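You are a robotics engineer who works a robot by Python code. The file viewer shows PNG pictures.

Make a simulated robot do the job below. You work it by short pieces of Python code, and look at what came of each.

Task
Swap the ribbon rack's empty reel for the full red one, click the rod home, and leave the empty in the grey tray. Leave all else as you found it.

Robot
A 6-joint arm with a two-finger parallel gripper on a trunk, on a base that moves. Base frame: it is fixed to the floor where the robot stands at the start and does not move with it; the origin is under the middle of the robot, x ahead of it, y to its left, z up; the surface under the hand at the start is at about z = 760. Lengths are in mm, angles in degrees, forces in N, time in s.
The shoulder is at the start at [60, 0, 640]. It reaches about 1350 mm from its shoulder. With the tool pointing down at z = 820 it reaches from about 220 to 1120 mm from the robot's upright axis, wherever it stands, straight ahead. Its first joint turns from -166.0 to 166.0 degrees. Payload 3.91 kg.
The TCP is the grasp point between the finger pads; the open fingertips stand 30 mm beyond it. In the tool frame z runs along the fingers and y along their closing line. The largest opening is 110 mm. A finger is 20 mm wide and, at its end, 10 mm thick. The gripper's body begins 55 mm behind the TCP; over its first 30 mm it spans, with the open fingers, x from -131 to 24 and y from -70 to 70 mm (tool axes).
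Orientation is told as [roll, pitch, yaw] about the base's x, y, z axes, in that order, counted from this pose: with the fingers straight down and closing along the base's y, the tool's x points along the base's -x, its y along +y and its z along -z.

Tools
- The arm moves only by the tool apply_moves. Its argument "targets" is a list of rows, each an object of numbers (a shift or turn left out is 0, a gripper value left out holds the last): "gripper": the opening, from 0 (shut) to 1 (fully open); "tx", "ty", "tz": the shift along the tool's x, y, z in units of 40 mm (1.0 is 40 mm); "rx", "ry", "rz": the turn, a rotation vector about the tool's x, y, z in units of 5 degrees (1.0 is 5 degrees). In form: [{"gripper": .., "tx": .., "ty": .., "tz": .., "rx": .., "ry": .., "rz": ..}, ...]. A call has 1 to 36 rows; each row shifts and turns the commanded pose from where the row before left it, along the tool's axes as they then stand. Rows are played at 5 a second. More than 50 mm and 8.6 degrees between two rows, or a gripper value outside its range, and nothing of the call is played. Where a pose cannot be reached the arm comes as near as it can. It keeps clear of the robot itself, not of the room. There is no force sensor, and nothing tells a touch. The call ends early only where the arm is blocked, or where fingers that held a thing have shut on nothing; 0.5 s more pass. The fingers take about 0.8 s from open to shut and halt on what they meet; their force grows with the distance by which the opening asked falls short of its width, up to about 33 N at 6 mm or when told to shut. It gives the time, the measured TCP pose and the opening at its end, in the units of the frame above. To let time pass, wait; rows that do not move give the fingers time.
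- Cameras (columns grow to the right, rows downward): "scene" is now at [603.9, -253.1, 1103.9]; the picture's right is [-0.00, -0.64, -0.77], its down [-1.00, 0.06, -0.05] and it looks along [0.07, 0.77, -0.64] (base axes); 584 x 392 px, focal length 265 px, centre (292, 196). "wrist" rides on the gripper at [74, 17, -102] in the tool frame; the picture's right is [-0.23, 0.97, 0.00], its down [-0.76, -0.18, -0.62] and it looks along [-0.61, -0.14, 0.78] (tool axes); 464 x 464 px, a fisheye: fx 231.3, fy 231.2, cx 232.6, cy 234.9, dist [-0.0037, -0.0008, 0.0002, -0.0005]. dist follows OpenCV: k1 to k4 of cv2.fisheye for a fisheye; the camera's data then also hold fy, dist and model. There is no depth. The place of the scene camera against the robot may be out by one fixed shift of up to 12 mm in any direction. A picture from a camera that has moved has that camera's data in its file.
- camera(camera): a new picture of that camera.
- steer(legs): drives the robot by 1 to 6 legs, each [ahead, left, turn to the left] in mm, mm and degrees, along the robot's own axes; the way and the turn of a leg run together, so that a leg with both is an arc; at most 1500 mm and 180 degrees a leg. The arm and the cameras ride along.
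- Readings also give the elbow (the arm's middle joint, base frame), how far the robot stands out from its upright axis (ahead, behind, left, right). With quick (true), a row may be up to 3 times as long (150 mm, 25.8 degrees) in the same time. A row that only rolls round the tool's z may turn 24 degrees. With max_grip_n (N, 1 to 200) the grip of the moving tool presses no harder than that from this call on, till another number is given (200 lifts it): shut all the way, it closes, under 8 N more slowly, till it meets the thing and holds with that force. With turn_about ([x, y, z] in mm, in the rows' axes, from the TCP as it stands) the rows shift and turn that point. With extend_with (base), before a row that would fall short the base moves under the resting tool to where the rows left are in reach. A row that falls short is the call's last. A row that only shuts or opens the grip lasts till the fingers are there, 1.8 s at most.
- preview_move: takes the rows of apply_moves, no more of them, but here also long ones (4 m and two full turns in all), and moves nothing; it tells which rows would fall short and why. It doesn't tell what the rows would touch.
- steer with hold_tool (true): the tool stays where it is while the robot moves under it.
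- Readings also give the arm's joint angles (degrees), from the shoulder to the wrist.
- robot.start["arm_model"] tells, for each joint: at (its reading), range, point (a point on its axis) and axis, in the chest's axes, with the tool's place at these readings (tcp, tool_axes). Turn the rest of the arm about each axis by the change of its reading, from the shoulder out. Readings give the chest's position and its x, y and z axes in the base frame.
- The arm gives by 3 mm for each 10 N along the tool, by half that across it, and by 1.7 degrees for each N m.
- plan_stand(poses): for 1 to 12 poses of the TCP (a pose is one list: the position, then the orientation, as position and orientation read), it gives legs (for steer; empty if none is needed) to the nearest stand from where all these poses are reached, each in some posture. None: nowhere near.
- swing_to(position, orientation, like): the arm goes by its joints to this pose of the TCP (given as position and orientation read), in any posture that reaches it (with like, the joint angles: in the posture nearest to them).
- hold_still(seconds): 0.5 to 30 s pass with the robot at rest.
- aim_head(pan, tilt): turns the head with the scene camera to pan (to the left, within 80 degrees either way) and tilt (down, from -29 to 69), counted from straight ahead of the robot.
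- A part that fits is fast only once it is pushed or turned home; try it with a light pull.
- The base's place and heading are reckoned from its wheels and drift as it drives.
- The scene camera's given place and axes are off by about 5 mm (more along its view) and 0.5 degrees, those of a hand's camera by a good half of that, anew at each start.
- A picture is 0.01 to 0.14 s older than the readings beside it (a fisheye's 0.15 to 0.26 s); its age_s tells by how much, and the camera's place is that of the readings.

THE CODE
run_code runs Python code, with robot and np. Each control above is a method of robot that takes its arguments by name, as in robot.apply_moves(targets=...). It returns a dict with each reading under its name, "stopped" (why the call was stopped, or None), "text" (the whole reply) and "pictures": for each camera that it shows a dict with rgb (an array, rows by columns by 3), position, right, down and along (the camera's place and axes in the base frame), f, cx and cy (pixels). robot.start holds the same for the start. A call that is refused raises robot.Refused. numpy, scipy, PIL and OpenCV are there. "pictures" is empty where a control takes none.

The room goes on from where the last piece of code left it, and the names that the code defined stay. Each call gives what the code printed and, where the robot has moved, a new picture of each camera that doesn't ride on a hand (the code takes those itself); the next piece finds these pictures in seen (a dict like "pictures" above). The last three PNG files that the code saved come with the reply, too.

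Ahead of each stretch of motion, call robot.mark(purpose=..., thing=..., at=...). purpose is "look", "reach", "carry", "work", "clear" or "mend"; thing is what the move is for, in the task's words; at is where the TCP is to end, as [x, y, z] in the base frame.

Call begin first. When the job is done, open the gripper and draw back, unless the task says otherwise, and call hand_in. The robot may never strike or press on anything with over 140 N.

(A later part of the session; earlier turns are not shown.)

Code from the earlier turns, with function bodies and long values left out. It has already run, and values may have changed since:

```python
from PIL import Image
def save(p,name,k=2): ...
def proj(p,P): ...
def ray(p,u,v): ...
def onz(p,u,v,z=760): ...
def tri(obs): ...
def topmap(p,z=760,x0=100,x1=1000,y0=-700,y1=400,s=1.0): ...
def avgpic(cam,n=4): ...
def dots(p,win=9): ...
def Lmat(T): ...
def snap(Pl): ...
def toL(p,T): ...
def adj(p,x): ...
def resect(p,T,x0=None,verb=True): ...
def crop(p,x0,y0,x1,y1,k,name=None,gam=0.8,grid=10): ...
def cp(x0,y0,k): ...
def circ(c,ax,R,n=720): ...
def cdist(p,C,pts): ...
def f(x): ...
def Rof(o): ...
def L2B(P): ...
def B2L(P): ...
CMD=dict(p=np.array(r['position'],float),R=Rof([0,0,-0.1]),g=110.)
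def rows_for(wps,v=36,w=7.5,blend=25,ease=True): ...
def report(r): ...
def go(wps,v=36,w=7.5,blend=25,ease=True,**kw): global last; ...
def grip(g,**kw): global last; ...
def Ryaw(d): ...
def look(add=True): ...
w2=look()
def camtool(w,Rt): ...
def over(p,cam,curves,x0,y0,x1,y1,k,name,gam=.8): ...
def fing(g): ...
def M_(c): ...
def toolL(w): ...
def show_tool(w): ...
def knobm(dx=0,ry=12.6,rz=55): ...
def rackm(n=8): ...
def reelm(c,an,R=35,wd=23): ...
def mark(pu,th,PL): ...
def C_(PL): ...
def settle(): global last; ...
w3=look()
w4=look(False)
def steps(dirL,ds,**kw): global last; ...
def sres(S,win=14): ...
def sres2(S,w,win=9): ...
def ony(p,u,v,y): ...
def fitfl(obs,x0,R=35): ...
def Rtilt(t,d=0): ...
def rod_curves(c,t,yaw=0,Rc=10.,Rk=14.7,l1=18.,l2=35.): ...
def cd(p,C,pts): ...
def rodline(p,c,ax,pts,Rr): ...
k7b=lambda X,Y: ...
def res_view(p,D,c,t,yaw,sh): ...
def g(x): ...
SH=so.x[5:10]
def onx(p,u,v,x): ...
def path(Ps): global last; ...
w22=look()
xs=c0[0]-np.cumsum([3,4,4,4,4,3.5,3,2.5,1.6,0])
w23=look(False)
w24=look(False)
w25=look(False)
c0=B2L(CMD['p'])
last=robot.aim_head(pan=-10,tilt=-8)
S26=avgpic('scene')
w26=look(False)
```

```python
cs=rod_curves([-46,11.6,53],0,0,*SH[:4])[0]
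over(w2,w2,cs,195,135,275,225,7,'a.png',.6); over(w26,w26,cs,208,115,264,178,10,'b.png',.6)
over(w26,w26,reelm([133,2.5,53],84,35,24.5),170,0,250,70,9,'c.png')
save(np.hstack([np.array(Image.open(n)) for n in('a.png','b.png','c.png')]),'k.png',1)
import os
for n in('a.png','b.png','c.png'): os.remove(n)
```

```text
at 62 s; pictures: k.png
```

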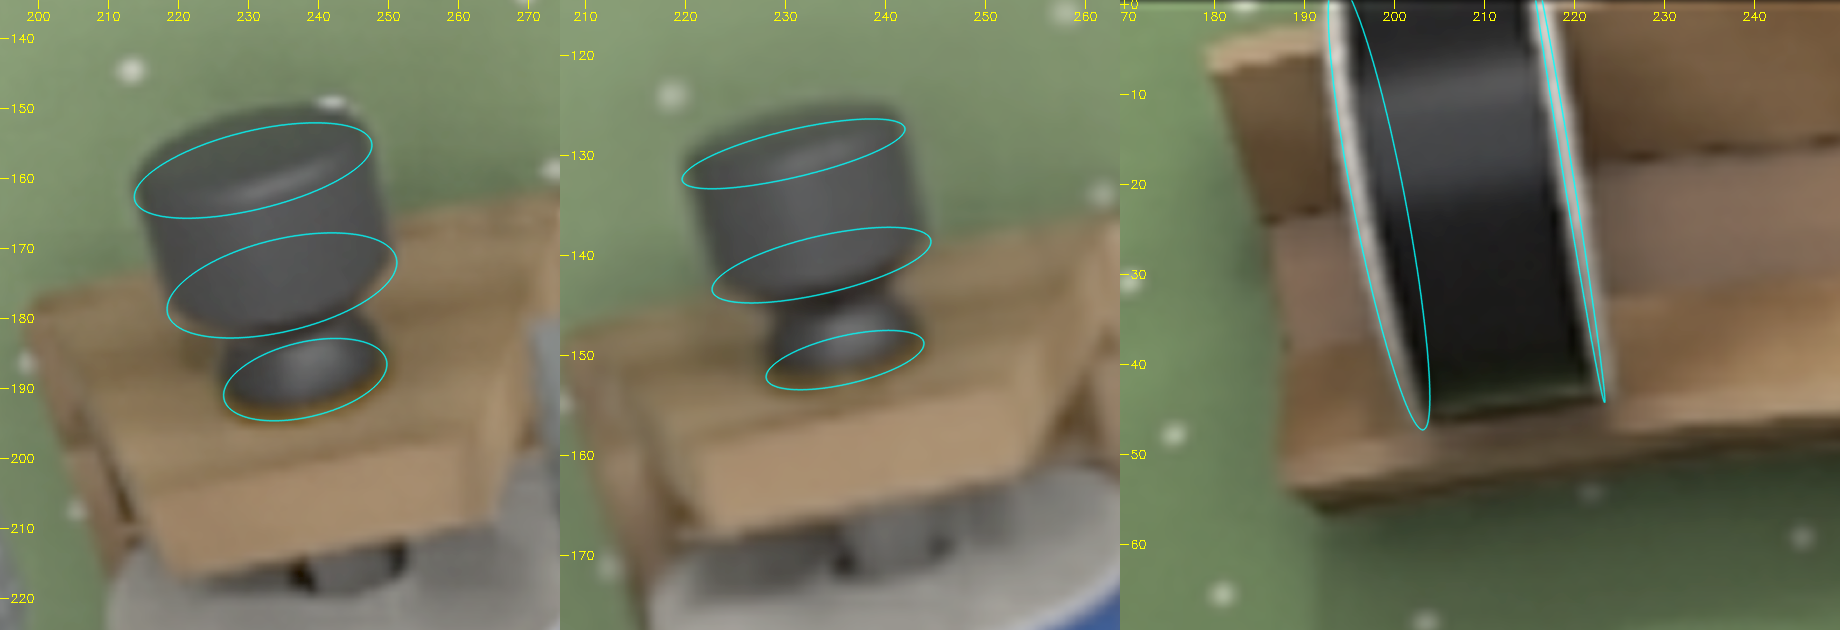

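Request:
hand_in()

```text
Handed in.
```

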